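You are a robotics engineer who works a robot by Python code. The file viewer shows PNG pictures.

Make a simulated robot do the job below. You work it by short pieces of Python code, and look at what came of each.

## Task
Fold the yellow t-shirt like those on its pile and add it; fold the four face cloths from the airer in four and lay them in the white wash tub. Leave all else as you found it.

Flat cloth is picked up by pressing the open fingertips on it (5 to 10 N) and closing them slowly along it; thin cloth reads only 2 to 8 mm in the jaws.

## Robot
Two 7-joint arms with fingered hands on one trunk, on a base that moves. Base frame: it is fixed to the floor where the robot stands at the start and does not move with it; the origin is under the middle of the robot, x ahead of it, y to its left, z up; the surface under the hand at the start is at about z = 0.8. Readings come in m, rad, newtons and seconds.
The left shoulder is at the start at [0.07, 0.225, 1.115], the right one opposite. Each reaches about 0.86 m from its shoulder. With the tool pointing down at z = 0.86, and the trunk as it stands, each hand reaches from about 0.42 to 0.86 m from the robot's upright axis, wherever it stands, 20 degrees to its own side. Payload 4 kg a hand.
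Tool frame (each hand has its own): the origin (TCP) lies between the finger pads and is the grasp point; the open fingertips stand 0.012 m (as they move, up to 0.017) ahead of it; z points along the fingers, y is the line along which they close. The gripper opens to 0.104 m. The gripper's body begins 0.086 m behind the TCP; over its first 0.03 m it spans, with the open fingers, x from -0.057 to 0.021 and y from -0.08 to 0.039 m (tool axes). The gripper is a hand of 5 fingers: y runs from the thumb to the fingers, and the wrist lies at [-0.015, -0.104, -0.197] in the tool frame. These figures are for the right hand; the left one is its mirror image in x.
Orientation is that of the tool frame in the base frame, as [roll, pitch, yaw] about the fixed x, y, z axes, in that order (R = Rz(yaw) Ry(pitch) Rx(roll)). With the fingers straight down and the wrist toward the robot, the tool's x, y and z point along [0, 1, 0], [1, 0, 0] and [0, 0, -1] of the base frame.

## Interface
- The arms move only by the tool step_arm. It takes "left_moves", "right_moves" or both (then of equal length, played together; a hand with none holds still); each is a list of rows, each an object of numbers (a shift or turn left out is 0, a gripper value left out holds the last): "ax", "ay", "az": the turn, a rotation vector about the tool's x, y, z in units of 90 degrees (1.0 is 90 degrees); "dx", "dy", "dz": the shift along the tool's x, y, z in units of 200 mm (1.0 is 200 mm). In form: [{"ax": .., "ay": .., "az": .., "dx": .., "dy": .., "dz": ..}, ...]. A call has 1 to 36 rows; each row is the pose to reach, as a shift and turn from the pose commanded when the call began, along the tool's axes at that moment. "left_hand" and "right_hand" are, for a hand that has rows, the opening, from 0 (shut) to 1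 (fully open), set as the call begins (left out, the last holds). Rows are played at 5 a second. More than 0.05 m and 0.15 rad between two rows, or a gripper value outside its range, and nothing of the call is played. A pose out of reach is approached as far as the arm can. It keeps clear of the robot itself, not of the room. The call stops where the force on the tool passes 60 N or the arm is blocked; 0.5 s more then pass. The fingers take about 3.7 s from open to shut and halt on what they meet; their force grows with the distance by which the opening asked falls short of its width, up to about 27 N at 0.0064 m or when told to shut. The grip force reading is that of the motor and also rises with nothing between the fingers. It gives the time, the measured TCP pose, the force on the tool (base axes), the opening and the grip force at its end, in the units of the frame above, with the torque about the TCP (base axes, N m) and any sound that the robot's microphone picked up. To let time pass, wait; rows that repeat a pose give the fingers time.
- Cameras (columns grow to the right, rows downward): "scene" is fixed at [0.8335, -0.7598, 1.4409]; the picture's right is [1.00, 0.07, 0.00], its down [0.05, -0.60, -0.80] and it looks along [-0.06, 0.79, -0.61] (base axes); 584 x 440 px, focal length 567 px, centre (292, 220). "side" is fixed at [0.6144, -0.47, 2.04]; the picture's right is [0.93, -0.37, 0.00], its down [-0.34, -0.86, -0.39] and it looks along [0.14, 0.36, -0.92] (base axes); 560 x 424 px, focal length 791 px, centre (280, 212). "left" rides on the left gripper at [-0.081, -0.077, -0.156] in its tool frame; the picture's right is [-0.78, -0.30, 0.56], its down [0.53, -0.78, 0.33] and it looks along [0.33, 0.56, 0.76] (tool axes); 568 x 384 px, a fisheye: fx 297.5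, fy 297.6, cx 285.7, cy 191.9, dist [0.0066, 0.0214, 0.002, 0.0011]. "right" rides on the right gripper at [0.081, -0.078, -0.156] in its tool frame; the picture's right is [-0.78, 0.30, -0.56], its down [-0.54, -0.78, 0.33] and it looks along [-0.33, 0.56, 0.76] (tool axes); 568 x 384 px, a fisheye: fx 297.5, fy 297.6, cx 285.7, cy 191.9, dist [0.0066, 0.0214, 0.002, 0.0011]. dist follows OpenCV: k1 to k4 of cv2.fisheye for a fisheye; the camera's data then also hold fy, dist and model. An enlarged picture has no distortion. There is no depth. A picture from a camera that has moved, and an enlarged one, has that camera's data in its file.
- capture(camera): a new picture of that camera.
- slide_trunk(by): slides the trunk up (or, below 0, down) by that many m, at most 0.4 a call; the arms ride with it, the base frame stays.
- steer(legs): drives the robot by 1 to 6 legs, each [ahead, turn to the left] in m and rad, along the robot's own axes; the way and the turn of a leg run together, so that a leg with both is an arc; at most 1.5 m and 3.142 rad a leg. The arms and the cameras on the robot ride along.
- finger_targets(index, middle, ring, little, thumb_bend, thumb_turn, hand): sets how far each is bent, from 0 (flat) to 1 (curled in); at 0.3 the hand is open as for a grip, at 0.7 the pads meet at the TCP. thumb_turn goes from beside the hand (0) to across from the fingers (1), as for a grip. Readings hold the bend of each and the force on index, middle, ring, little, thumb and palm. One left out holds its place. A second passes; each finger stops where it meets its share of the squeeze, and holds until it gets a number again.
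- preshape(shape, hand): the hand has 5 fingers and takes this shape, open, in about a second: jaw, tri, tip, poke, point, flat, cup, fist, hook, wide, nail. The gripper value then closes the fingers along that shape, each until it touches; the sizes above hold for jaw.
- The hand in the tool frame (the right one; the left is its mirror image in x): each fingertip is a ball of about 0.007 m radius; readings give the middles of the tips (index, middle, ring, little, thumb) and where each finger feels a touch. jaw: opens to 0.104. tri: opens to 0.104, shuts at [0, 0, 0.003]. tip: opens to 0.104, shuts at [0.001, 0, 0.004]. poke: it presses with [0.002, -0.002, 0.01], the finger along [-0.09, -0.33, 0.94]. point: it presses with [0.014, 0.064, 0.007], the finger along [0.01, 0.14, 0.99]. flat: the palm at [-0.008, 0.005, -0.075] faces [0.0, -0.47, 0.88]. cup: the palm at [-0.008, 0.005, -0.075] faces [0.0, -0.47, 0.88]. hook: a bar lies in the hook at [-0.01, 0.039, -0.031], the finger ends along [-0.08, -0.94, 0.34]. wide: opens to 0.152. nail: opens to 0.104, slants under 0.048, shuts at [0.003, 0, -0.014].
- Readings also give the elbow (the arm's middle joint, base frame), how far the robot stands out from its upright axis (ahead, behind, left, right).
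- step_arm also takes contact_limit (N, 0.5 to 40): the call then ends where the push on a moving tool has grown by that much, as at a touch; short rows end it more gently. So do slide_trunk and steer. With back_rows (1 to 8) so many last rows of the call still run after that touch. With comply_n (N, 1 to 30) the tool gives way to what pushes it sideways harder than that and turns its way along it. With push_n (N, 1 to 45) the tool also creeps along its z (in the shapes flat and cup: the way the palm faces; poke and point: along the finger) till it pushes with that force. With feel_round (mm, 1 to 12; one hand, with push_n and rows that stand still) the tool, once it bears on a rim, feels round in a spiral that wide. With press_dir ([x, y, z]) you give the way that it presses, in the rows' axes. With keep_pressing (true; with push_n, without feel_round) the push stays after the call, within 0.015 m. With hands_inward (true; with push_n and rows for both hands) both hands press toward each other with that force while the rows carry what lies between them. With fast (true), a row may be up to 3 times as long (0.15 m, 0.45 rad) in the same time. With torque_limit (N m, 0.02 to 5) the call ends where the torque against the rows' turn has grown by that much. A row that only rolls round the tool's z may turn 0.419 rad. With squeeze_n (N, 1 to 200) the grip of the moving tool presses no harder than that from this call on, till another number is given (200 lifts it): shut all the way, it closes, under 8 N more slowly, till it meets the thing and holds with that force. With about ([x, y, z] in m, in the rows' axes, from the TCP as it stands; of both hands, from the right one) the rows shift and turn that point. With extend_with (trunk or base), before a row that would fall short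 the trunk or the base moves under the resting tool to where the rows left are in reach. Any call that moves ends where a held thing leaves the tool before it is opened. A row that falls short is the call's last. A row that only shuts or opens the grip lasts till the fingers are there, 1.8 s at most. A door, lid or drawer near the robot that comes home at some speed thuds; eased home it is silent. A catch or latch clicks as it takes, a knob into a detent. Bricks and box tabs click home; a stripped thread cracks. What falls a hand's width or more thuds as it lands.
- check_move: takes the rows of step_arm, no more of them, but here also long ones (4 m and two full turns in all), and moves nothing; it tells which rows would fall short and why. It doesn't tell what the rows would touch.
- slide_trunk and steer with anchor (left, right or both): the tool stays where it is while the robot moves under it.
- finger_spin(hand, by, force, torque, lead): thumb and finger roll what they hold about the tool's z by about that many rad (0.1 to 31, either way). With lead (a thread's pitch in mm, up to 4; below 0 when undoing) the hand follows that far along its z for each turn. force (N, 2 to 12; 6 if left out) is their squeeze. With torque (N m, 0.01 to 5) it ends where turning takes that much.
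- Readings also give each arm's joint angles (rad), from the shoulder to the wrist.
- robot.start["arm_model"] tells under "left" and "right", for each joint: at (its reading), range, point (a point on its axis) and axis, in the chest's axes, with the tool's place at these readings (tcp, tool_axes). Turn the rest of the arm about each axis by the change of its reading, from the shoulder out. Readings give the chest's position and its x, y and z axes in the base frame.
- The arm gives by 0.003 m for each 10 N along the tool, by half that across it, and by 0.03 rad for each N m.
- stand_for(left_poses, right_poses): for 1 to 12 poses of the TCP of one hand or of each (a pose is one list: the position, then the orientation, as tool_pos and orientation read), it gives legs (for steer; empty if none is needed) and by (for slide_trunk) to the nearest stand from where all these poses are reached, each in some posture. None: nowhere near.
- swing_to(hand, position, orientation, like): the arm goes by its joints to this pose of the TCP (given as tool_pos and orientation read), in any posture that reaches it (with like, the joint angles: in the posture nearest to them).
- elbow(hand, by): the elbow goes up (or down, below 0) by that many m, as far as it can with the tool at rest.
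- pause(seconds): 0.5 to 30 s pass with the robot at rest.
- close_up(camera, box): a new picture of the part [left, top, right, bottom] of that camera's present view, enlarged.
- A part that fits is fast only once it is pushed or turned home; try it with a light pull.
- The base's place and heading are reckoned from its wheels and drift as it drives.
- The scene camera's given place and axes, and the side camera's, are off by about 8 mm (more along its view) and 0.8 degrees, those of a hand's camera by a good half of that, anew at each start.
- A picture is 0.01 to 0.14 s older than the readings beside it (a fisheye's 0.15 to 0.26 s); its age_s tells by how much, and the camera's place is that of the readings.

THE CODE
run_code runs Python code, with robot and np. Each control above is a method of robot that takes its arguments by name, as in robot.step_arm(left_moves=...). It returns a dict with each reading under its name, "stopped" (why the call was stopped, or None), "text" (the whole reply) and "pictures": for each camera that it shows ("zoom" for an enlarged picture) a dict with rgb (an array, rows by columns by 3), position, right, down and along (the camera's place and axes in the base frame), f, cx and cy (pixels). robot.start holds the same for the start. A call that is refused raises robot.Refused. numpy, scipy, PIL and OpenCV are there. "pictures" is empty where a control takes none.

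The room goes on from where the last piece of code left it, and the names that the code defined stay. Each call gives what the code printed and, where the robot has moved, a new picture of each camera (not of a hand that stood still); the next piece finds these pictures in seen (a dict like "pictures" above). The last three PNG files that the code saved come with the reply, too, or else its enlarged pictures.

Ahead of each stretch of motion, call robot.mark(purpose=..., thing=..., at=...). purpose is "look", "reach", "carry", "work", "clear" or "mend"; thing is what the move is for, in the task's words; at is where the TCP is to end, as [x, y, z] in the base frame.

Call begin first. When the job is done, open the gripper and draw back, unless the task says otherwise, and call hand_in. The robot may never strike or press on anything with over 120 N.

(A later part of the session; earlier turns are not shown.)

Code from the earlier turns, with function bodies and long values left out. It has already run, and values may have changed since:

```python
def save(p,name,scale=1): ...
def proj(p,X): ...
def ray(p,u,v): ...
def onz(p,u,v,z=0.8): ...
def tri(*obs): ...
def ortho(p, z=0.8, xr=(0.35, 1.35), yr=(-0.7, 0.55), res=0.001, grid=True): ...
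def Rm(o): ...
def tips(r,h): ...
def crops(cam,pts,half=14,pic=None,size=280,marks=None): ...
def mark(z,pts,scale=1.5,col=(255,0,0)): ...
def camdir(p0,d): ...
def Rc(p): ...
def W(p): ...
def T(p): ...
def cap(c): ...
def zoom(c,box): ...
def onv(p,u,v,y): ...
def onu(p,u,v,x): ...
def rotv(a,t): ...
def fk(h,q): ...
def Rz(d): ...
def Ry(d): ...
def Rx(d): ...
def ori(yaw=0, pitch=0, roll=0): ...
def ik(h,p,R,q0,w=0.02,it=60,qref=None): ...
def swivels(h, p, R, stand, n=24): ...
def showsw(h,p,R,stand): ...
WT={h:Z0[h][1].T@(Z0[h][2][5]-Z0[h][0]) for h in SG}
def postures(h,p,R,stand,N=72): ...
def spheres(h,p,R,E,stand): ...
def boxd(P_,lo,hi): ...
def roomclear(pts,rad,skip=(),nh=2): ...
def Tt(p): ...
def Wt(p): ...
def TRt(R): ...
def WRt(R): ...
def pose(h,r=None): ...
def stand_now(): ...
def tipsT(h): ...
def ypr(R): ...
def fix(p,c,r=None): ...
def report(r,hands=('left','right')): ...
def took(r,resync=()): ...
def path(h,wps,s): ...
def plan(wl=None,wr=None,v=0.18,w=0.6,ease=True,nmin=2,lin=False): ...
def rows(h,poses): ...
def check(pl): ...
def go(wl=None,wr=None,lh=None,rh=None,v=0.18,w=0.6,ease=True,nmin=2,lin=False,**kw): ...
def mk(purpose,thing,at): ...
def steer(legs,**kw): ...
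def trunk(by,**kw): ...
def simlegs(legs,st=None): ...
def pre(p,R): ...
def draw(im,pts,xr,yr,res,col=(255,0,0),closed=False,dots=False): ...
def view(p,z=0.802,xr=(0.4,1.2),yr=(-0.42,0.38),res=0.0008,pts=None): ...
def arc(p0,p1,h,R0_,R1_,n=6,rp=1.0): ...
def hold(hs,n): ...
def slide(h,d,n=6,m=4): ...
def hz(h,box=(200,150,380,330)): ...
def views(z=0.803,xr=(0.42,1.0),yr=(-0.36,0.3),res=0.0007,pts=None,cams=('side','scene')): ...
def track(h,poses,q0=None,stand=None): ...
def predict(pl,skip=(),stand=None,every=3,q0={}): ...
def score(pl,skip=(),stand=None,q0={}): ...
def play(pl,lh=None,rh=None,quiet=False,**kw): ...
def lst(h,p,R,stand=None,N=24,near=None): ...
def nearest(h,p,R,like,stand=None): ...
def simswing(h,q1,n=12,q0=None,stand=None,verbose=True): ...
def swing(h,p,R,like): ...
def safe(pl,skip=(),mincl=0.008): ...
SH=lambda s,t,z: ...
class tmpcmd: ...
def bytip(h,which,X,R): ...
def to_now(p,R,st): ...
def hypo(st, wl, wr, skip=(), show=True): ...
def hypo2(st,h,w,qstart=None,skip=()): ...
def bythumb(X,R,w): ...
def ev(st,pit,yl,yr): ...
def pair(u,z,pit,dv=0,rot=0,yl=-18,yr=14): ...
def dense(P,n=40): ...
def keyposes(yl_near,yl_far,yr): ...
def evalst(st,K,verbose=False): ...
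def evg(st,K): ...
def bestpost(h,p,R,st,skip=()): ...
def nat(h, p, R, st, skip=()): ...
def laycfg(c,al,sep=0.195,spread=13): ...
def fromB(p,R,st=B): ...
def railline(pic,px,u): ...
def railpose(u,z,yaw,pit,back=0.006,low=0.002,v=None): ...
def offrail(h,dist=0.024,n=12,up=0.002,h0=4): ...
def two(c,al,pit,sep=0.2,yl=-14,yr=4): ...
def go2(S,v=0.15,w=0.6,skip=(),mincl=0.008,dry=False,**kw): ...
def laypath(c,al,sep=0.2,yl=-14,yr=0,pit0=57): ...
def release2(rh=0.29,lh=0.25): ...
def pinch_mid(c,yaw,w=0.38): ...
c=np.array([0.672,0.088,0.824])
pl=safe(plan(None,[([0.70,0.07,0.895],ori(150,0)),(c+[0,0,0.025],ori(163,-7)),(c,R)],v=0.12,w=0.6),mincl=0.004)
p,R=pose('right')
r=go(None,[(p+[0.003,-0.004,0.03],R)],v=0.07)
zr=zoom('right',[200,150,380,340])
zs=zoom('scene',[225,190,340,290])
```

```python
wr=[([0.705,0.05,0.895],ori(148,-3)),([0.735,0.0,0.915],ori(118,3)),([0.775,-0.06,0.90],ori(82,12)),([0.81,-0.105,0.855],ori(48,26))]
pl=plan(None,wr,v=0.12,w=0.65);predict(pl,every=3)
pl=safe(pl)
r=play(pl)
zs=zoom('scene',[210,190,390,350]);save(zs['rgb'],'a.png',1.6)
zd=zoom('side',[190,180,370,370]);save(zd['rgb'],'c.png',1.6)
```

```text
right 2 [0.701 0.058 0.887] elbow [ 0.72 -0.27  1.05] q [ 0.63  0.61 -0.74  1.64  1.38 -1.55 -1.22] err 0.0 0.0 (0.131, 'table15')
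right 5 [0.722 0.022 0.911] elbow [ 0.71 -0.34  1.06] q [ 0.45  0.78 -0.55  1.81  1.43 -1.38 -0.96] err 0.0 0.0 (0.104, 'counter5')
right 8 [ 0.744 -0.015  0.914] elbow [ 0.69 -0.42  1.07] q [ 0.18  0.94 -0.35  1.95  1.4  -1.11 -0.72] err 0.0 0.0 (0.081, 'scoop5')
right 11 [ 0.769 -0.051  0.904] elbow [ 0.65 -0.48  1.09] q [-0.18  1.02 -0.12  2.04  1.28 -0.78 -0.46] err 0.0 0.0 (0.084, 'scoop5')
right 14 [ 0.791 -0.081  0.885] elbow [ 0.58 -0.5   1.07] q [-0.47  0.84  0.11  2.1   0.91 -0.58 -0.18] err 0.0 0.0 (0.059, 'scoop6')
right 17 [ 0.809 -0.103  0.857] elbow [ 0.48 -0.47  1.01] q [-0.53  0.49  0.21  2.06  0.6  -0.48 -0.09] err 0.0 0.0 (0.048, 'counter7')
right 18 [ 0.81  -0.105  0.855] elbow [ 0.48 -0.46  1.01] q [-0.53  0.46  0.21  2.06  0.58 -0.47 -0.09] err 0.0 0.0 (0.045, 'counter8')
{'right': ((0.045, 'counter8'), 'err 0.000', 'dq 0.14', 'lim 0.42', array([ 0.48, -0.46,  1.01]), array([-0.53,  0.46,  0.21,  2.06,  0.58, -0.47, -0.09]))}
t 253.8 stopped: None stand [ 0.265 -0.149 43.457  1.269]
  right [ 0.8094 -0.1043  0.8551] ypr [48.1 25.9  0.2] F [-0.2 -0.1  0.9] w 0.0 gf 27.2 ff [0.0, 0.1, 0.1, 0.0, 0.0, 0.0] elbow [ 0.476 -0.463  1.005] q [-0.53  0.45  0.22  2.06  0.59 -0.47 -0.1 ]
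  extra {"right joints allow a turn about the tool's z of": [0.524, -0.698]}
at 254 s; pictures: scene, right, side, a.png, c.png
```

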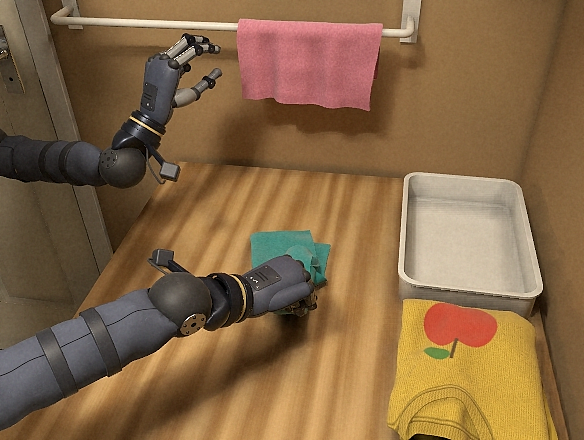

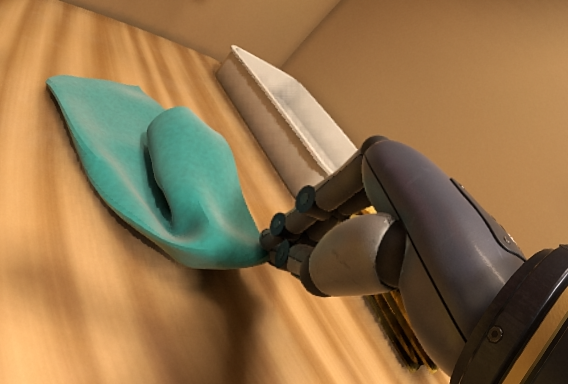

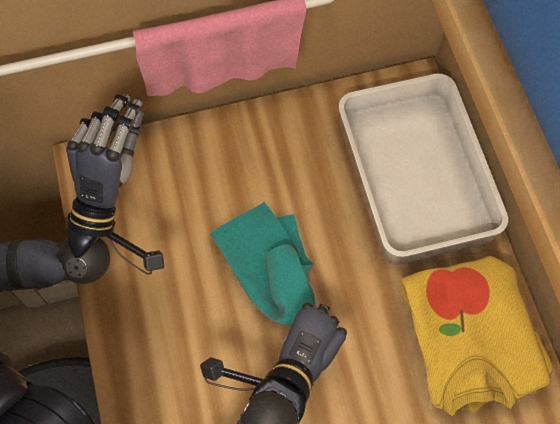

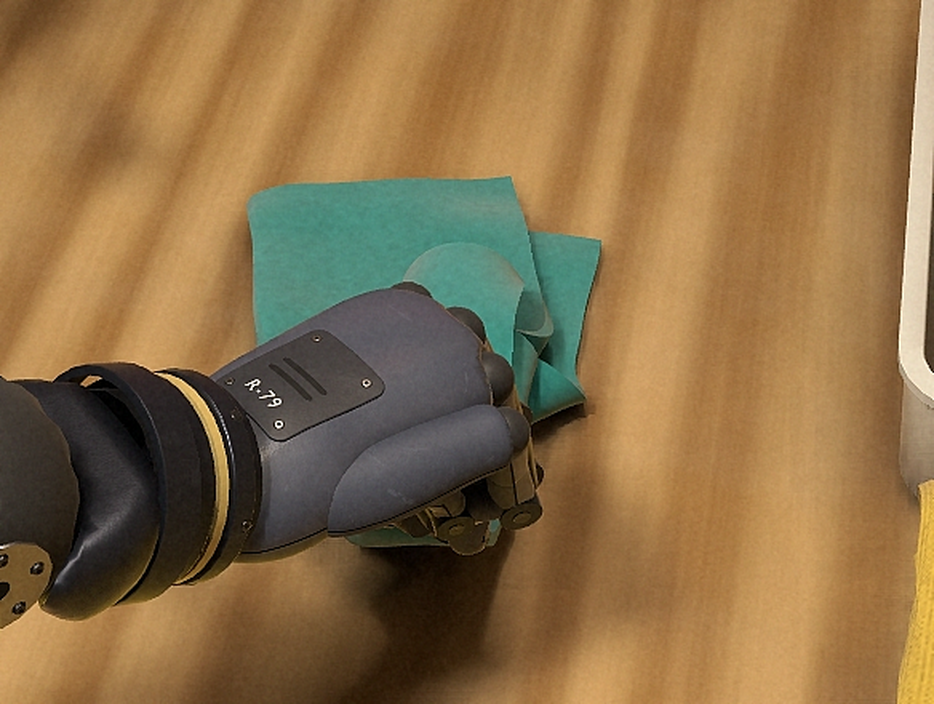

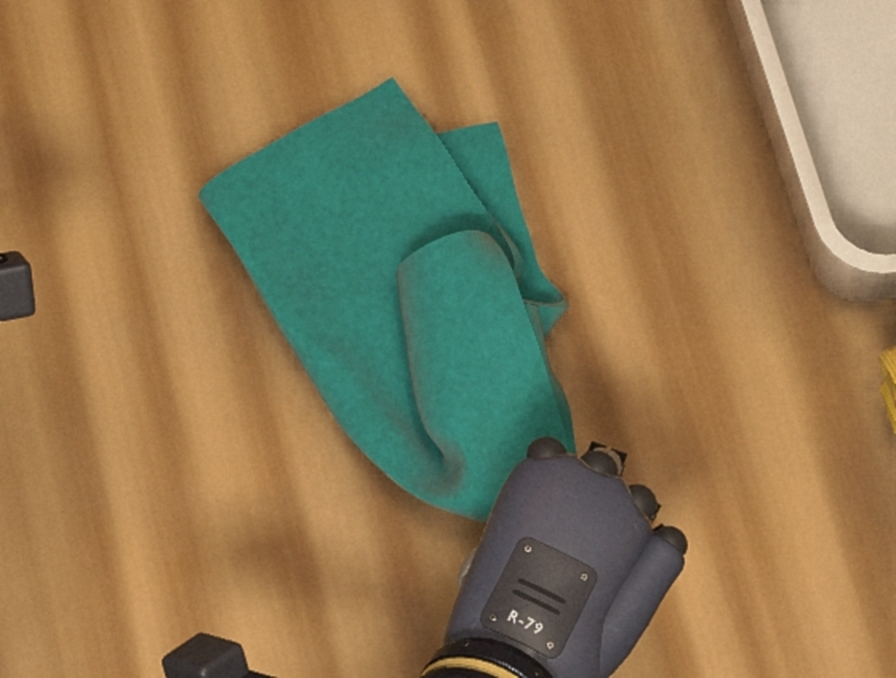

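```python
xr,yr=(0.62,0.9),(-0.14,0.16)
save(np.hstack([view(zd,0.808,xr,yr,0.0005,[]),view(zs,0.808,xr,yr,0.0005,[])]),'a.png',1)
zr=zoom('right',[20,50,320,310]);save(zr['rgb'],'b.png',1.6)
s=1.6
K=tri((zd,199/s,195/s),(zs,248/s,205/s));C=tri((zd,392/s,79/s),(zs,511/s,177/s));print(K,C,np.linalg.norm(K[0]-C[0]))
print(onz(zd,280/s,330/s,0.808),onz(zd,350/s,440/s,0.808),pose('right')[0])
```

```text
(array([0.68480324, 0.0988945 , 0.80568649]), [0.0, 0.0]) (array([0.78755508, 0.13331825, 0.8051962 ]), [0.0008, 0.0008]) 0.10836593373782338
[0.70531627 0.0237395  0.808     ] [ 0.72323689 -0.03504876  0.808     ] [ 0.80940365 -0.10431862  0.8551    ]
at 254 s; pictures: a.png, b.png
```

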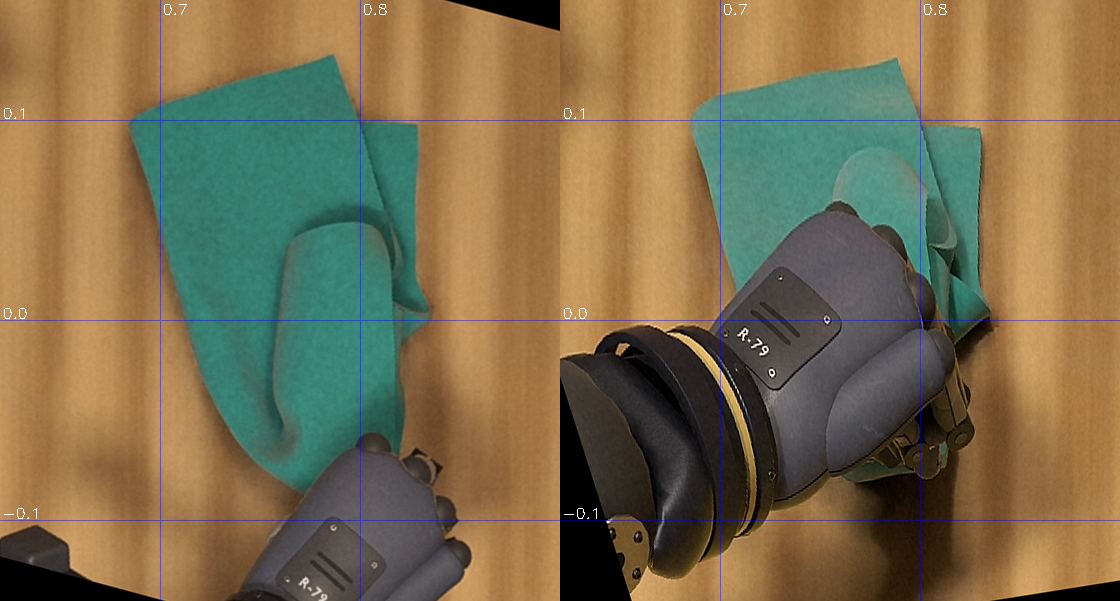

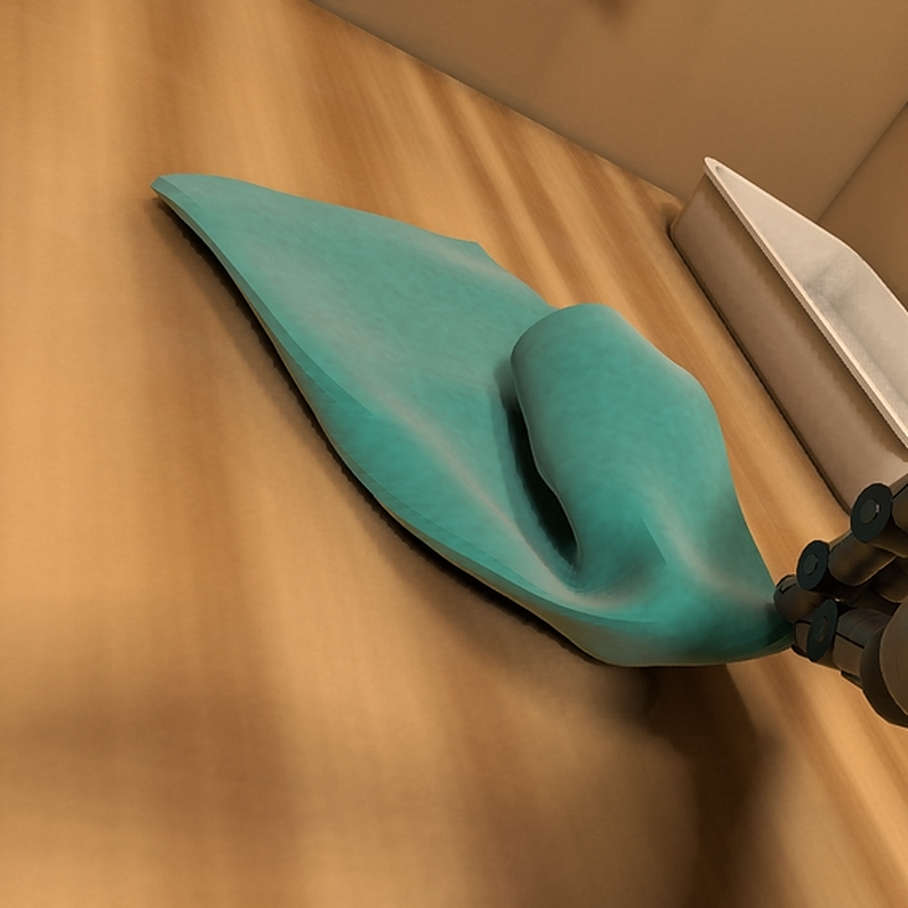

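```python
pR,RR_=pose('right')
mk('mend','teal face cloth',[0.77,0.118,0.822])
r=play({'right':slide('right',[0.003,-0.004,-0.008],4,0)},rh=0.25,quiet=True)
cL=np.array([0.7695,0.1175,0.820]);RLc=ori(12,1)
wl=[([0.68,0.15,1.0],ori(35,55)),([0.755,0.125,0.89],ori(17,14)),(cL+[0,0,0.02],ori(12,2)),(cL,RLc)]
wr=[([0.815,-0.125,0.89],ori(52,24)),([0.85,-0.10,0.93],ori(65,15)),([0.865,-0.07,0.93],ori(78,8)),([0.87,-0.06,0.93],ori(82,6))]
pl=plan(wl,wr,v=0.16,w=0.65);predict(pl,every=4)
def handgap(pl):
    g=9
    for (p,R),(p2,R2) in zip(pl['right'],pl['left']):
        a,ra=spheres('right',p,R,p+R@WT['right'],stand_now());b,rb=spheres('left',p2,R2,p2+R2@WT['left'],stand_now())
        D=np.linalg.norm(a[12:,None]-b[None,12:],axis=2)-ra[12:,None]-rb[None,12:];g=min(g,D.min())
    return round(g,3)
print(handgap(pl))
pl=safe(pl,mincl=0.004)
r=play(pl,lh=0.19)
zl=zoom('left',[200,150,400,350]);save(zl['rgb'],'a.png',1.3)
zd=zoom('side',[190,170,370,370]);save(zd['rgb'],'c.png',1.5)
```

```text
left 3 [0.648 0.167 1.052] elbow [0.18 0.07 0.94] q [ 0.03  0.02 -0.91  1.82 -1.86 -0.9   1.53] err 0.0 0.0 (0.113, 'pink15')
left 7 [0.689 0.146 0.986] elbow [0.2  0.03 0.94] q [-0.01 -0.11 -0.76  1.88 -1.05 -0.68  0.86] err 0.0 0.0 (0.094, 'pink15')
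left 11 [0.743 0.13  0.915] elbow [0.28 0.09 0.96] q [ 0.29 -0.15 -0.75  1.63 -0.32 -1.    0.43] err 0.0 0.0 (0.086, 'pink15')
left 15 [0.77  0.118 0.827] elbow [0.35 0.11 1.  ] q [ 0.52 -0.26 -0.72  1.15  0.01 -1.05  0.25] err 0.0 0.0 (0.072, 'table15')
left 16 [0.77  0.118 0.82 ] elbow [0.35 0.11 1.  ] q [ 0.52 -0.26 -0.72  1.13  0.01 -1.03  0.25] err 0.0 0.0 (0.065, 'table15')
right 3 [ 0.813 -0.121  0.868] elbow [ 0.49 -0.49  1.03] q [-0.59  0.55  0.25  2.08  0.68 -0.46 -0.09] err 0.0 0.0 (0.052, 'scoop7')
right 7 [ 0.817 -0.124  0.896] elbow [ 0.52 -0.51  1.05] q [-0.61  0.68  0.3   2.13  0.79 -0.53 -0.07] err 0.0 0.0 (0.055, 'scoop7')
right 11 [ 0.841 -0.108  0.927] elbow [ 0.61 -0.51  1.1 ] q [-0.49  0.97  0.25  2.07  1.04 -0.63 -0.1 ] err 0.0 0.0 (0.089, 'scoop5')
right 15 [ 0.868 -0.063  0.93 ] elbow [ 0.7  -0.45  1.12] q [ 0.1   1.12 -0.23  1.8   1.41 -0.86 -0.45] err 0.0 0.0 (0.112, 'pile15')
right 16 [ 0.87 -0.06  0.93] elbow [ 0.7  -0.45  1.12] q [ 0.14  1.1  -0.25  1.78  1.42 -0.89 -0.48] err 0.0 0.0 (0.111, 'pile15')
0.132
{'left': ((0.065, 'table15'), 'err 0.000', 'dq 0.25', 'lim 0.14', array([0.35, 0.11, 1.  ]), array([ 0.52, -0.26, -0.72,  1.13,  0.01, -1.03,  0.25])), 'right': ((0.043, 'counter8'), 'err 0.000', 'dq 0.26', 'lim 0.38', array([ 0.7 , -0.45,  1.12]), array([ 0.14,  1.1 , -0.25,  1.78,  1.42, -0.89, -0.48]))}
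t 259.7 stopped: None stand [ 0.265 -0.149 43.457  1.269]
  left [0.7698 0.117  0.8201] ypr [12.   1.1  0.2] F [-1.9  1.1  0.5] w 0.0197 gf 0.0 ff [0.0, 0.1, 0.0, 0.0, 0.0, 0.1] elbow [0.365 0.2   1.048] q [ 0.82 -0.07 -1.27  1.13  0.34 -0.96  0.69]
  right [ 0.8695 -0.0598  0.9295] ypr [82.2  5.9 -0.1] F [ 0.   0.5 -1.1] w 0.0255 gf 0.1 ff [0.1, 0.0, 0.0, 0.0, 0.0, 0.0] elbow [ 0.698 -0.446  1.111] q [ 0.13  1.07 -0.22  1.79  1.4  -0.93 -0.48]
  extra {"left joints allow a turn about the tool's z of": [1.222, -0.524], "right joints allow a turn about the tool's z of": [2.793, -2.793]}
at 260 s; pictures: scene, right, left, side, a.png, c.png
```

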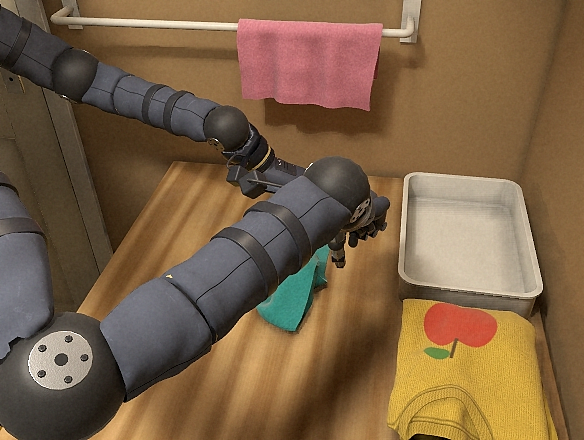

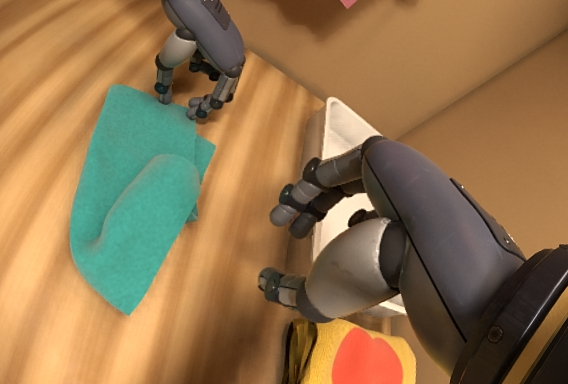

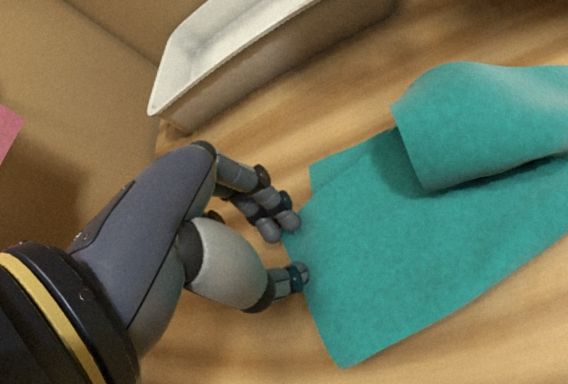

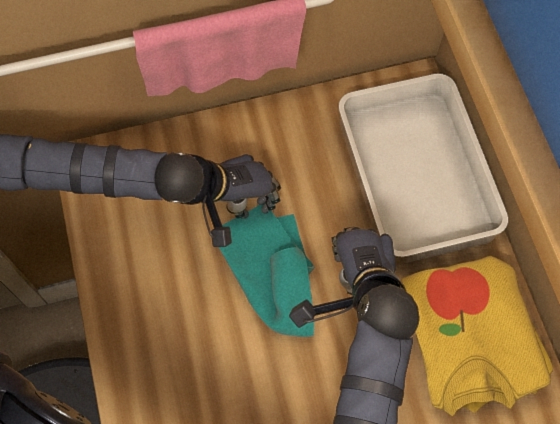

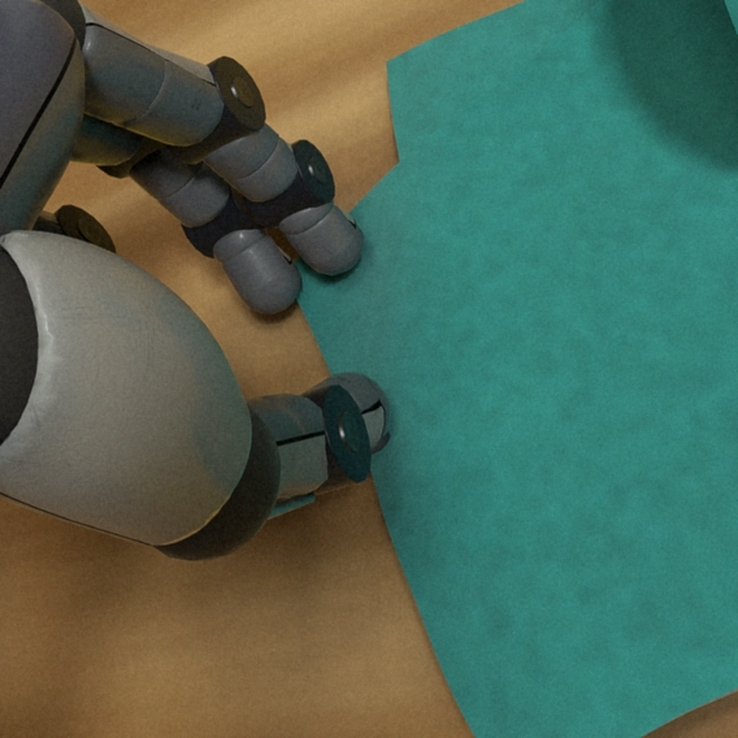

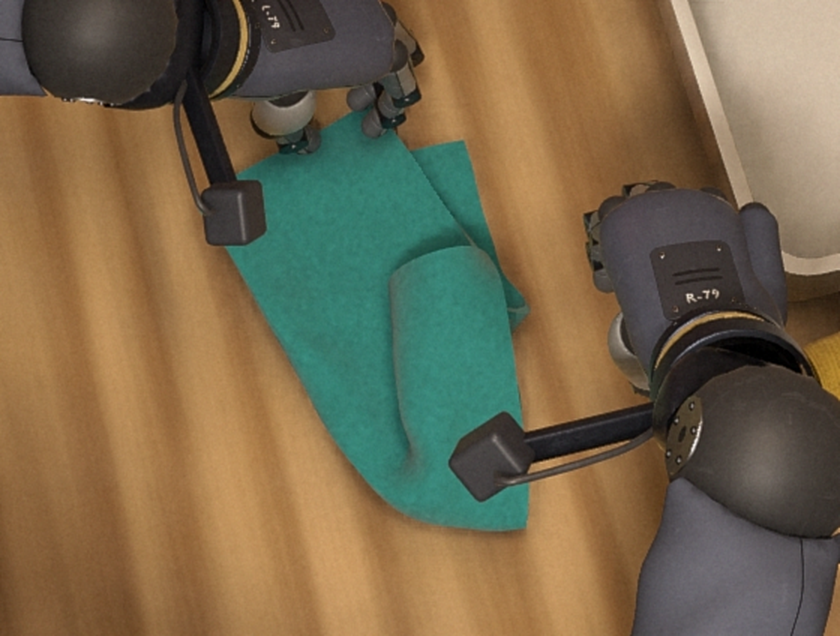

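```python
r=play(hold(['left'],6),push_n=7,quiet=True);print(pose('left')[0])
p,R=pose('left')
r=play({'left':slide('left',-R[:,1]*0.008,4,3)},lh=0,push_n=7,squeeze_n=200);print(r['left_fingertips'])
p,R=pose('left')
wl=[([0.752,0.116,0.85],ori(12,4)),([0.70,0.11,0.885],ori(12,14)),([0.645,0.104,0.868],ori(11,28)),([0.606,0.10,0.824],ori(10,42))]
r=play(safe(plan(wl,None,v=0.12,w=0.6),mincl=0.004))
zd=zoom('side',[130,170,350,370]);save(zd['rgb'],'c.png',1.6)
zr=zoom('right',[0,40,260,330]);save(zr['rgb'],'b.png',1.5)
```

```text
[0.77031723 0.11671443 0.8149    ]
t 263.0 stopped: None stand [ 0.265 -0.149 43.457  1.269]
  left [0.7629 0.116  0.8136] ypr [12.   1.2  0.1] F [-1.3  2.5  4.7] w 0.0 gf 27.2 ff [0.0, 0.0, 0.1, 0.0, 0.1, 0.0] elbow [0.359 0.201 1.043] q [ 0.79 -0.05 -1.27  1.15  0.32 -0.96  0.7 ]
  extra {'left_mean force': [-1.29, 2.28, 5.87], 'right_mean force': [-0.23, 1.04, -1.48], "left joints allow a turn about the tool's z of": [1.222, -0.524]}
[[-0.0106, 0.0008, 0.0039], [0.0093, -0.0023, 0.0029], [0.0254, -0.007, -0.0596], [0.0356, -0.0077, -0.0651], [-0.001, 0.0014, 0.0018]]
{'left': ((-0.026, 'handle5'), 'err 0.000', 'dq 0.31', 'lim 0.35', array([0.11, 0.19, 0.97]), array([ 0.14,  0.44, -1.17,  1.77, -1.15, -0.56,  1.55]))}
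Traceback (most recent call last):
  File "code144", line 6, in <module>
    r=play(safe(plan(wl,None,v=0.12,w=0.6),mincl=0.004))
           ~~~~^^^^^^^^^^^^^^^^^^^^^^^^^^^^^^^^^^^^^^^^
  File "code43", line 7, in safe
    if not ok: raise RuntimeError('not played: '+t)
               ^^^^^^^^^^^^^^^^^^^^^^^^^^^^^^^^^^^^
RuntimeError: not played: every row is in reach
at 263 s; pictures: scene, left, side
```

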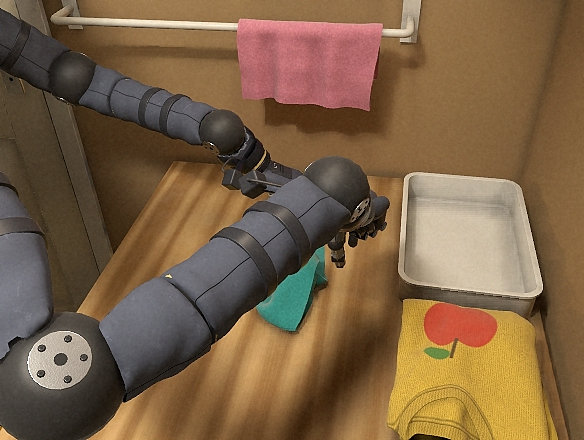

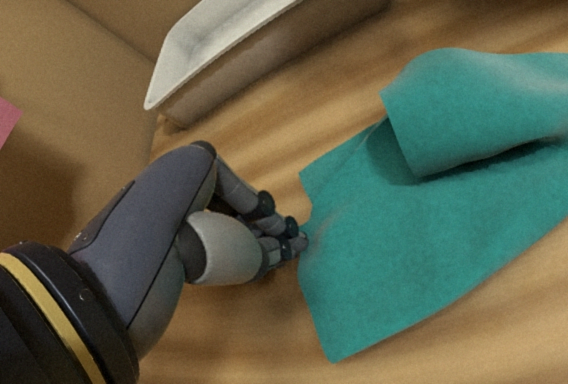

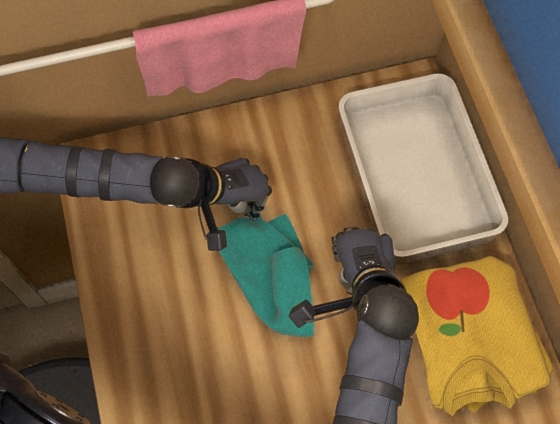

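```python
for ys,ps_ in[((20,32,42,50),(3,10,20,30)),((22,38,52,62),(4,14,26,36)),((18,28,36,40),(0,2,6,14)),((25,45,60,70),(2,8,14,20))]:
    wl=[(p_,ori(y,pi)) for p_,y,pi in zip([[0.752,0.114,0.85],[0.70,0.105,0.885],[0.645,0.096,0.868],[0.606,0.09,0.824]],ys,ps_)]
    pl=plan(wl,None,v=0.12,w=0.6);print(ys,ps_,score(pl));
    o=track('left',pl['left']);print([tuple(a[3].round(2)) for a in o[::2]])
```

```text
(20, 32, 42, 50) (3, 10, 20, 30) {'left': ((0.041, 'rail5'), 'err 0.000', 'dq 0.16', 'lim 0.35', array([0.24, 0.16, 0.97]), array([ 0.41,  0.11, -1.54,  1.65, -0.76, -1.63,  1.61]))}
[(np.float64(0.36), np.float64(0.2), np.float64(1.04)), (np.float64(0.35), np.float64(0.21), np.float64(1.04)), (np.float64(0.32), np.float64(0.21), np.float64(1.02)), (np.float64(0.28), np.float64(0.2), np.float64(0.99)), (np.float64(0.25), np.float64(0.18), np.float64(0.97)), (np.float64(0.24), np.float64(0.16), np.float64(0.97))]
(22, 38, 52, 62) (4, 14, 26, 36) {'left': ((0.043, 'rail5'), 'err 0.000', 'dq 0.15', 'lim 0.20', array([0.27, 0.13, 0.96]), array([ 0.39, -0.03, -1.56,  1.45, -0.86, -1.81,  1.73]))}
[(np.float64(0.36), np.float64(0.2), np.float64(1.04)), (np.float64(0.35), np.float64(0.2), np.float64(1.03)), (np.float64(0.32), np.float64(0.2), np.float64(1.01)), (np.float64(0.3), np.float64(0.18), np.float64(0.99)), (np.float64(0.28), np.float64(0.16), np.float64(0.98)), (np.float64(0.27), np.float64(0.13), np.float64(0.97))]
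(18, 28, 36, 40) (0, 2, 6, 14) {'left': ((0.026, 'handle5'), 'err 0.000', 'dq 0.14', 'lim 0.35', array([0.24, 0.2 , 0.98]), array([ 0.49,  0.2 , -1.44,  1.8 , -0.37, -1.51,  1.41]))}
[(np.float64(0.36), np.float64(0.2), np.float64(1.04)), (np.float64(0.36), np.float64(0.21), np.float64(1.04)), (np.float64(0.33), np.float64(0.22), np.float64(1.03)), (np.float64(0.29), np.float64(0.21), np.float64(1.01)), (np.float64(0.26), np.float64(0.21), np.float64(0.99)), (np.float64(0.24), np.float64(0.2), np.float64(0.98))]
(25, 45, 60, 70) (2, 8, 14, 20) {'left': ((0.043, 'rail5'), 'err 0.000', 'dq 0.14', 'lim 0.11', array([0.29, 0.13, 0.97]), array([ 0.44, -0.06, -1.44,  1.52, -0.55, -1.89,  1.71]))}
[(np.float64(0.36), np.float64(0.2), np.float64(1.04)), (np.float64(0.36), np.float64(0.2), np.float64(1.04)), (np.float64(0.34), np.float64(0.19), np.float64(1.02)), (np.float64(0.33), np.float64(0.17), np.float64(1.0)), (np.float64(0.31), np.float64(0.15), np.float64(0.99)), (np.float64(0.29), np.float64(0.13), np.float64(0.97))]
at 263 s; pictures: none, as the robot has not moved
```

```python
wl=[(p_,ori(y,pi)) for p_,y,pi in zip([[0.752,0.114,0.85],[0.70,0.107,0.885],[0.645,0.10,0.868],[0.606,0.096,0.824]],(20,32,42,48),(3,11,22,33))]
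r=play(safe(plan(wl,None,v=0.12,w=0.6),mincl=0.004))
zd=zoom('side',[130,170,350,370]);save(zd['rgb'],'c.png',1.6)
zr=zoom('right',[0,40,260,330]);save(zr['rgb'],'b.png',1.5)
```

```text
{'left': ((0.041, 'rail5'), 'err 0.000', 'dq 0.17', 'lim 0.35', array([0.24, 0.17, 0.97]), array([ 0.4 ,  0.14, -1.55,  1.65, -0.81, -1.59,  1.63]))}
t 265.8 stopped: None stand [ 0.265 -0.149 43.457  1.27 ]
  left [0.605  0.0962 0.8245] ypr [47.7 33.2 -0.1] F [-0.7  1.1  0.9] w 0.0 gf 3.0 ff [0.1, 0.0, 0.0, 0.0, 0.0, 0.1] elbow [0.242 0.178 0.97 ] q [ 0.43  0.14 -1.59  1.65 -0.79 -1.61  1.65]
  extra {"left joints allow a turn about the tool's z of": [2.443, -0.698]}
at 266 s; pictures: scene, left, side, c.png, b.png
```

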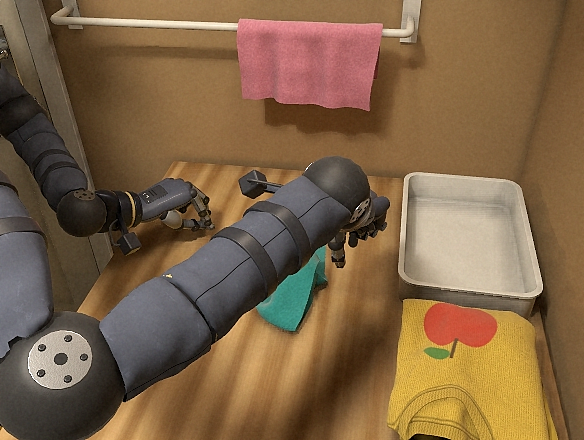

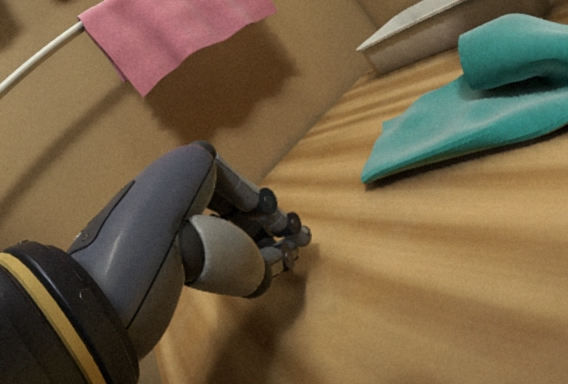

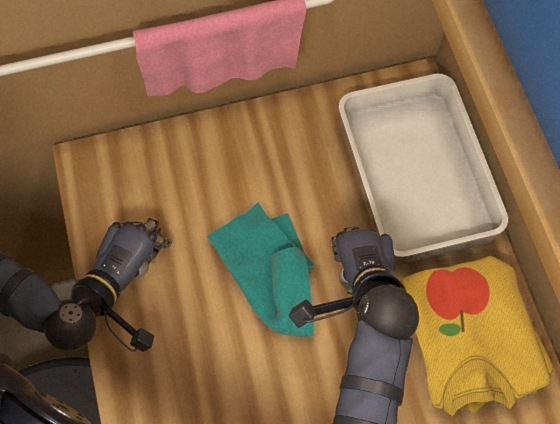

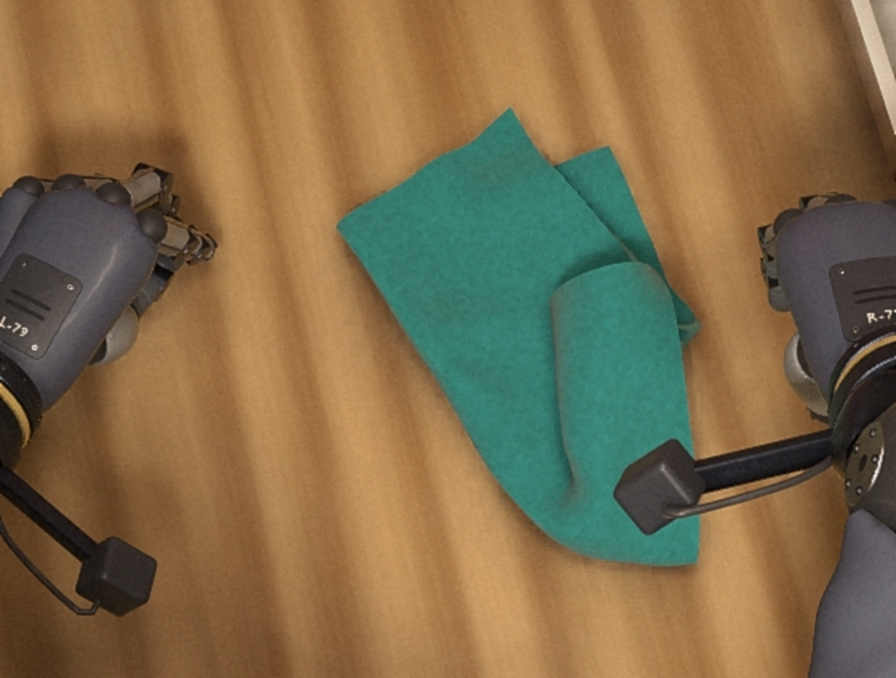

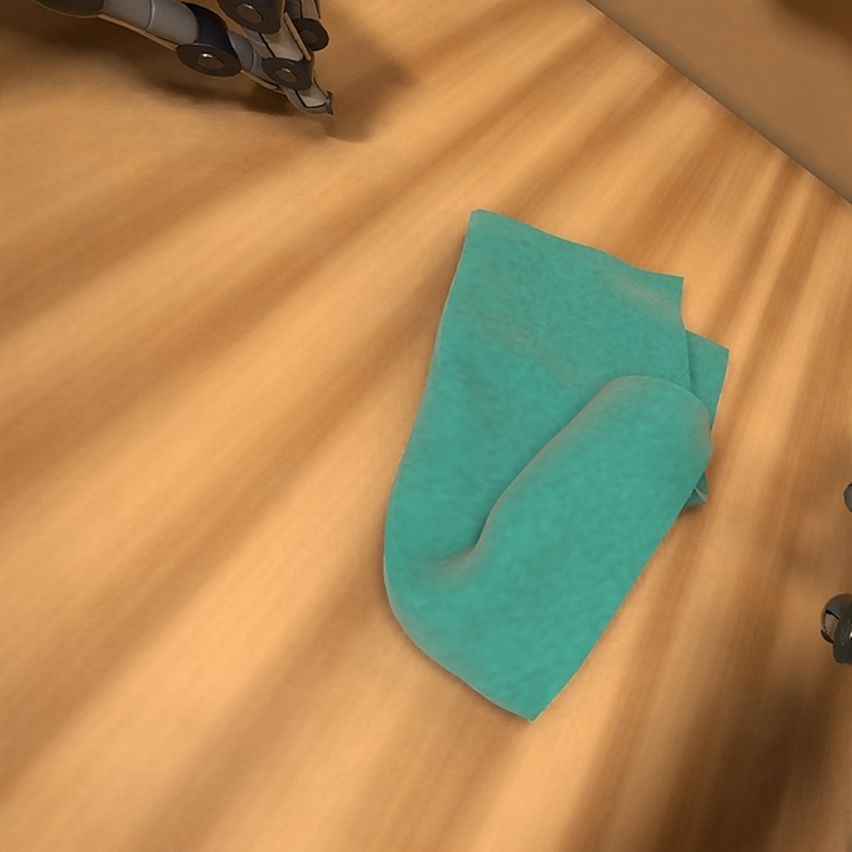

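```python
s=1.6
Cc=onz(zd,511/s,108/s,0.804);Kc=onz(zd,337/s,226/s,0.806);Dc=onz(zd,608/s,147/s,0.803);X=onz(zd,553/s,165/s,0.804)
print(Cc,Kc,Dc,X,onz(zr,683/1.5,277/1.5,0.804),onz(zr,728/1.5,350/1.5,0.803))
e1=(Kc-Cc)[:2]/np.linalg.norm((Kc-Cc)[:2]);print(np.degrees(np.arctan2(-e1[1],-e1[0])))
F=np.array([0.777,0.116,0.804]);T_=F-0.048*np.array([np.cos(np.radians(18)),np.sin(np.radians(18)),0])
save(view(zd,0.805,(0.64,0.88),(0.0,0.18),0.0003,[F,T_]),'a.png',1)
```

```text
[0.77767077 0.13654603 0.804     ] [0.67913256 0.09650188 0.806     ] [0.81908867 0.10384021 0.803     ] [0.79002043 0.1011521  0.804     ] [0.77868755 0.13403365 0.804     ] [0.82072193 0.10021197 0.803     ]
22.11593794256716
at 266 s; pictures: a.png
```

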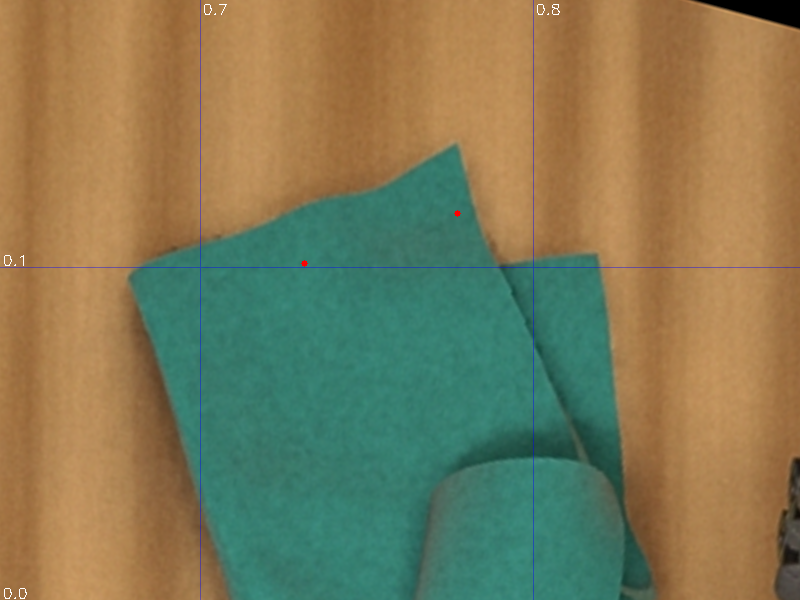

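```python
Ct=np.array([0.778,0.1345,0]);yw=62;dv=np.array([np.cos(np.radians(yw)),np.sin(np.radians(yw)),0])
T_=Ct-dv*0.031;cL=T_+dv*0.018+[0,0,0.819];RLc=ori(yw,-1)
wl=[([0.66,0.11,0.865],ori(54,22)),([0.745,0.117,0.855],ori(60,5)),(cL,RLc)]
pl=plan(wl,None,v=0.14,w=0.6);pl2=dict(pl);pl2['right']=[pose('right')]*len(pl['left']);print(handgap(pl2))
r=play(safe(pl,mincl=0.004),lh=0.21,quiet=True)
r=play(hold(['left'],6),push_n=7);print(tipsT('left')[[0,1,4]].round(3))
zl=zoom('left',[200,150,400,350]);save(zl['rgb'],'a.png',1.3)
zr=zoom('right',[100,30,260,190]);save(zr['rgb'],'b.png',1.3)
```

```text
0.045
{'left': ((0.053, 'handle5'), 'err 0.000', 'dq 0.20', 'lim 0.01', array([0.41, 0.1 , 1.06]), array([ 0.74, -0.39, -1.04,  0.79, -0.16, -1.37,  1.4 ]))}
Traceback (most recent call last):
  File "code148", line 5, in <module>
    r=play(safe(pl,mincl=0.004),lh=0.21,quiet=True)
           ~~~~^^^^^^^^^^^^^^^^
  File "code43", line 7, in safe
    if not ok: raise RuntimeError('not played: '+t)
               ^^^^^^^^^^^^^^^^^^^^^^^^^^^^^^^^^^^^
RuntimeError: not played: left hand would fall short: row 9 (row 9: the arm would meet the robot's body; short by 0.005 m and 0.017 rad; the last pose is in reach with the trunk moved by -0.05 m; with extend_with the robot looks for a place from which the rows are in reach)
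at 266 s; pictures: scene, side
```

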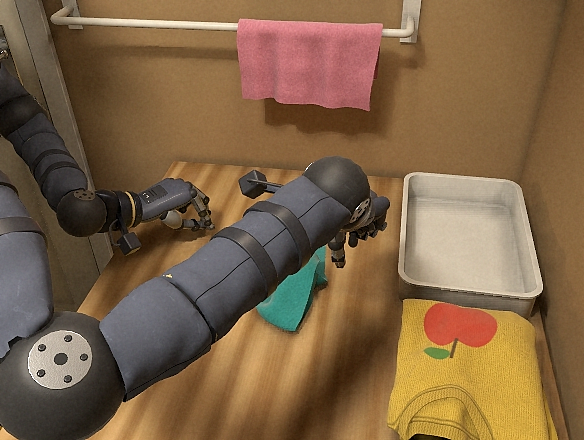

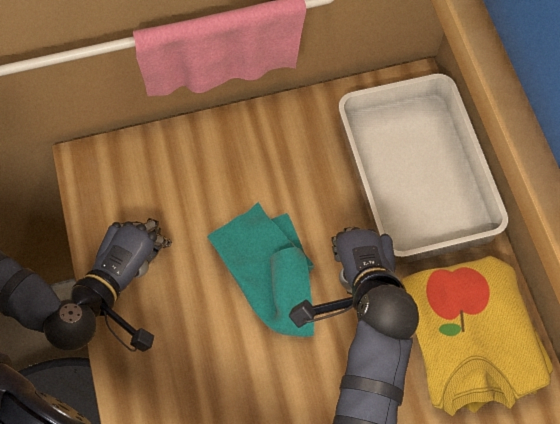

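```python
for yw in(56,52,48):
    dv=np.array([np.cos(np.radians(yw)),np.sin(np.radians(yw)),0]);T_=Ct-0.031*np.array([np.cos(np.radians(60)),np.sin(np.radians(60)),0]);cL=T_+dv*0.018+[0,0,0.819];RLc=ori(yw,-1)
    wl=[([0.66,0.115,0.865],ori(48,22)),([0.745,0.12,0.855],ori(yw,5)),(cL,RLc),(cL-[0,0,0.01],RLc)]
    pl=plan(wl,None,v=0.14,w=0.6);print(yw,score(pl),robot.check_move(left_moves=rows('left',pl['left']))['text'].split('\n')[0][:150])
```

```text
56 {'left': ((0.05, 'handle5'), 'err 0.000', 'dq 0.24', 'lim 0.05', array([0.4 , 0.11, 1.05]), array([ 0.74, -0.35, -1.1 ,  0.82, -0.1 , -1.3 ,  1.34]))} every row is in reach
52 {'left': ((0.05, 'handle5'), 'err 0.000', 'dq 0.24', 'lim 0.08', array([0.4 , 0.12, 1.05]), array([ 0.74, -0.32, -1.12,  0.86, -0.07, -1.28,  1.29]))} every row is in reach
48 {'left': ((0.05, 'handle5'), 'err 0.000', 'dq 0.24', 'lim 0.11', array([0.4 , 0.13, 1.05]), array([ 0.75, -0.3 , -1.14,  0.89, -0.03, -1.25,  1.23]))} every row is in reach
at 266 s; pictures: scene, side
```

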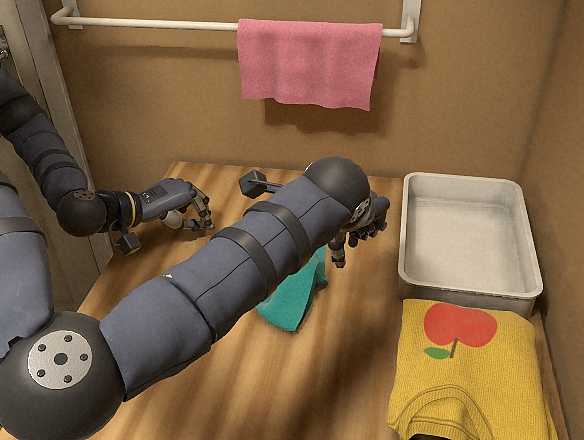

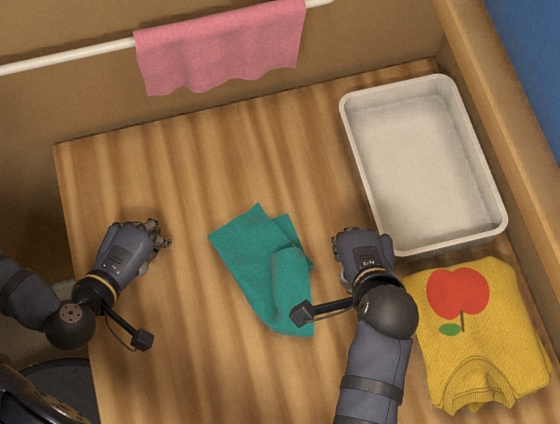

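```python
yw=54;dv=np.array([np.cos(np.radians(yw)),np.sin(np.radians(yw)),0]);T_=Ct-0.032*np.array([np.cos(np.radians(59)),np.sin(np.radians(59)),0]);cL=T_+dv*0.018+[0,0,0.819];RLc=ori(yw,-1)
wl=[([0.66,0.115,0.865],ori(48,22)),([0.745,0.12,0.855],ori(yw,5)),(cL,RLc)]
r=play(safe(plan(wl,None,v=0.14,w=0.6),mincl=0.004),lh=0.21,quiet=True)
r=play(hold(['left'],6),push_n=7);print(tipsT('left')[[0,1,4]].round(3))
zl=zoom('left',[200,150,400,350]);save(zl['rgb'],'a.png',1.3)
zr=zoom('right',[100,30,260,190]);save(zr['rgb'],'b.png',1.3)
```

```text
{'left': ((0.05, 'handle5'), 'err 0.000', 'dq 0.19', 'lim 0.08', array([0.4 , 0.12, 1.05]), array([ 0.74, -0.32, -1.11,  0.88, -0.08, -1.33,  1.3 ]))}
t 269.7 stopped: None stand [ 0.265 -0.149 43.457  1.27 ]
  left [0.772  0.1215 0.8129] ypr [54.  -0.6 -0.1] F [0.3 1.5 6.6] w 0.0159 gf 0.5 ff [0.0, 0.0, 0.1, 0.1, 0.0, 0.0] elbow [0.415 0.152 1.078] q [ 0.9  -0.28 -1.43  0.86  0.22 -1.29  1.49]
  extra {'left_mean force': [-0.58, 0.77, 3.4], 'right_mean force': [1.17, 0.76, -1.43], "left joints allow a turn about the tool's z of": [1.745, 0.0]}
[[0.786 0.128 0.809]
 [0.773 0.138 0.81 ]
 [0.767 0.112 0.812]]
at 270 s; pictures: scene, left, side, a.png, b.png
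```

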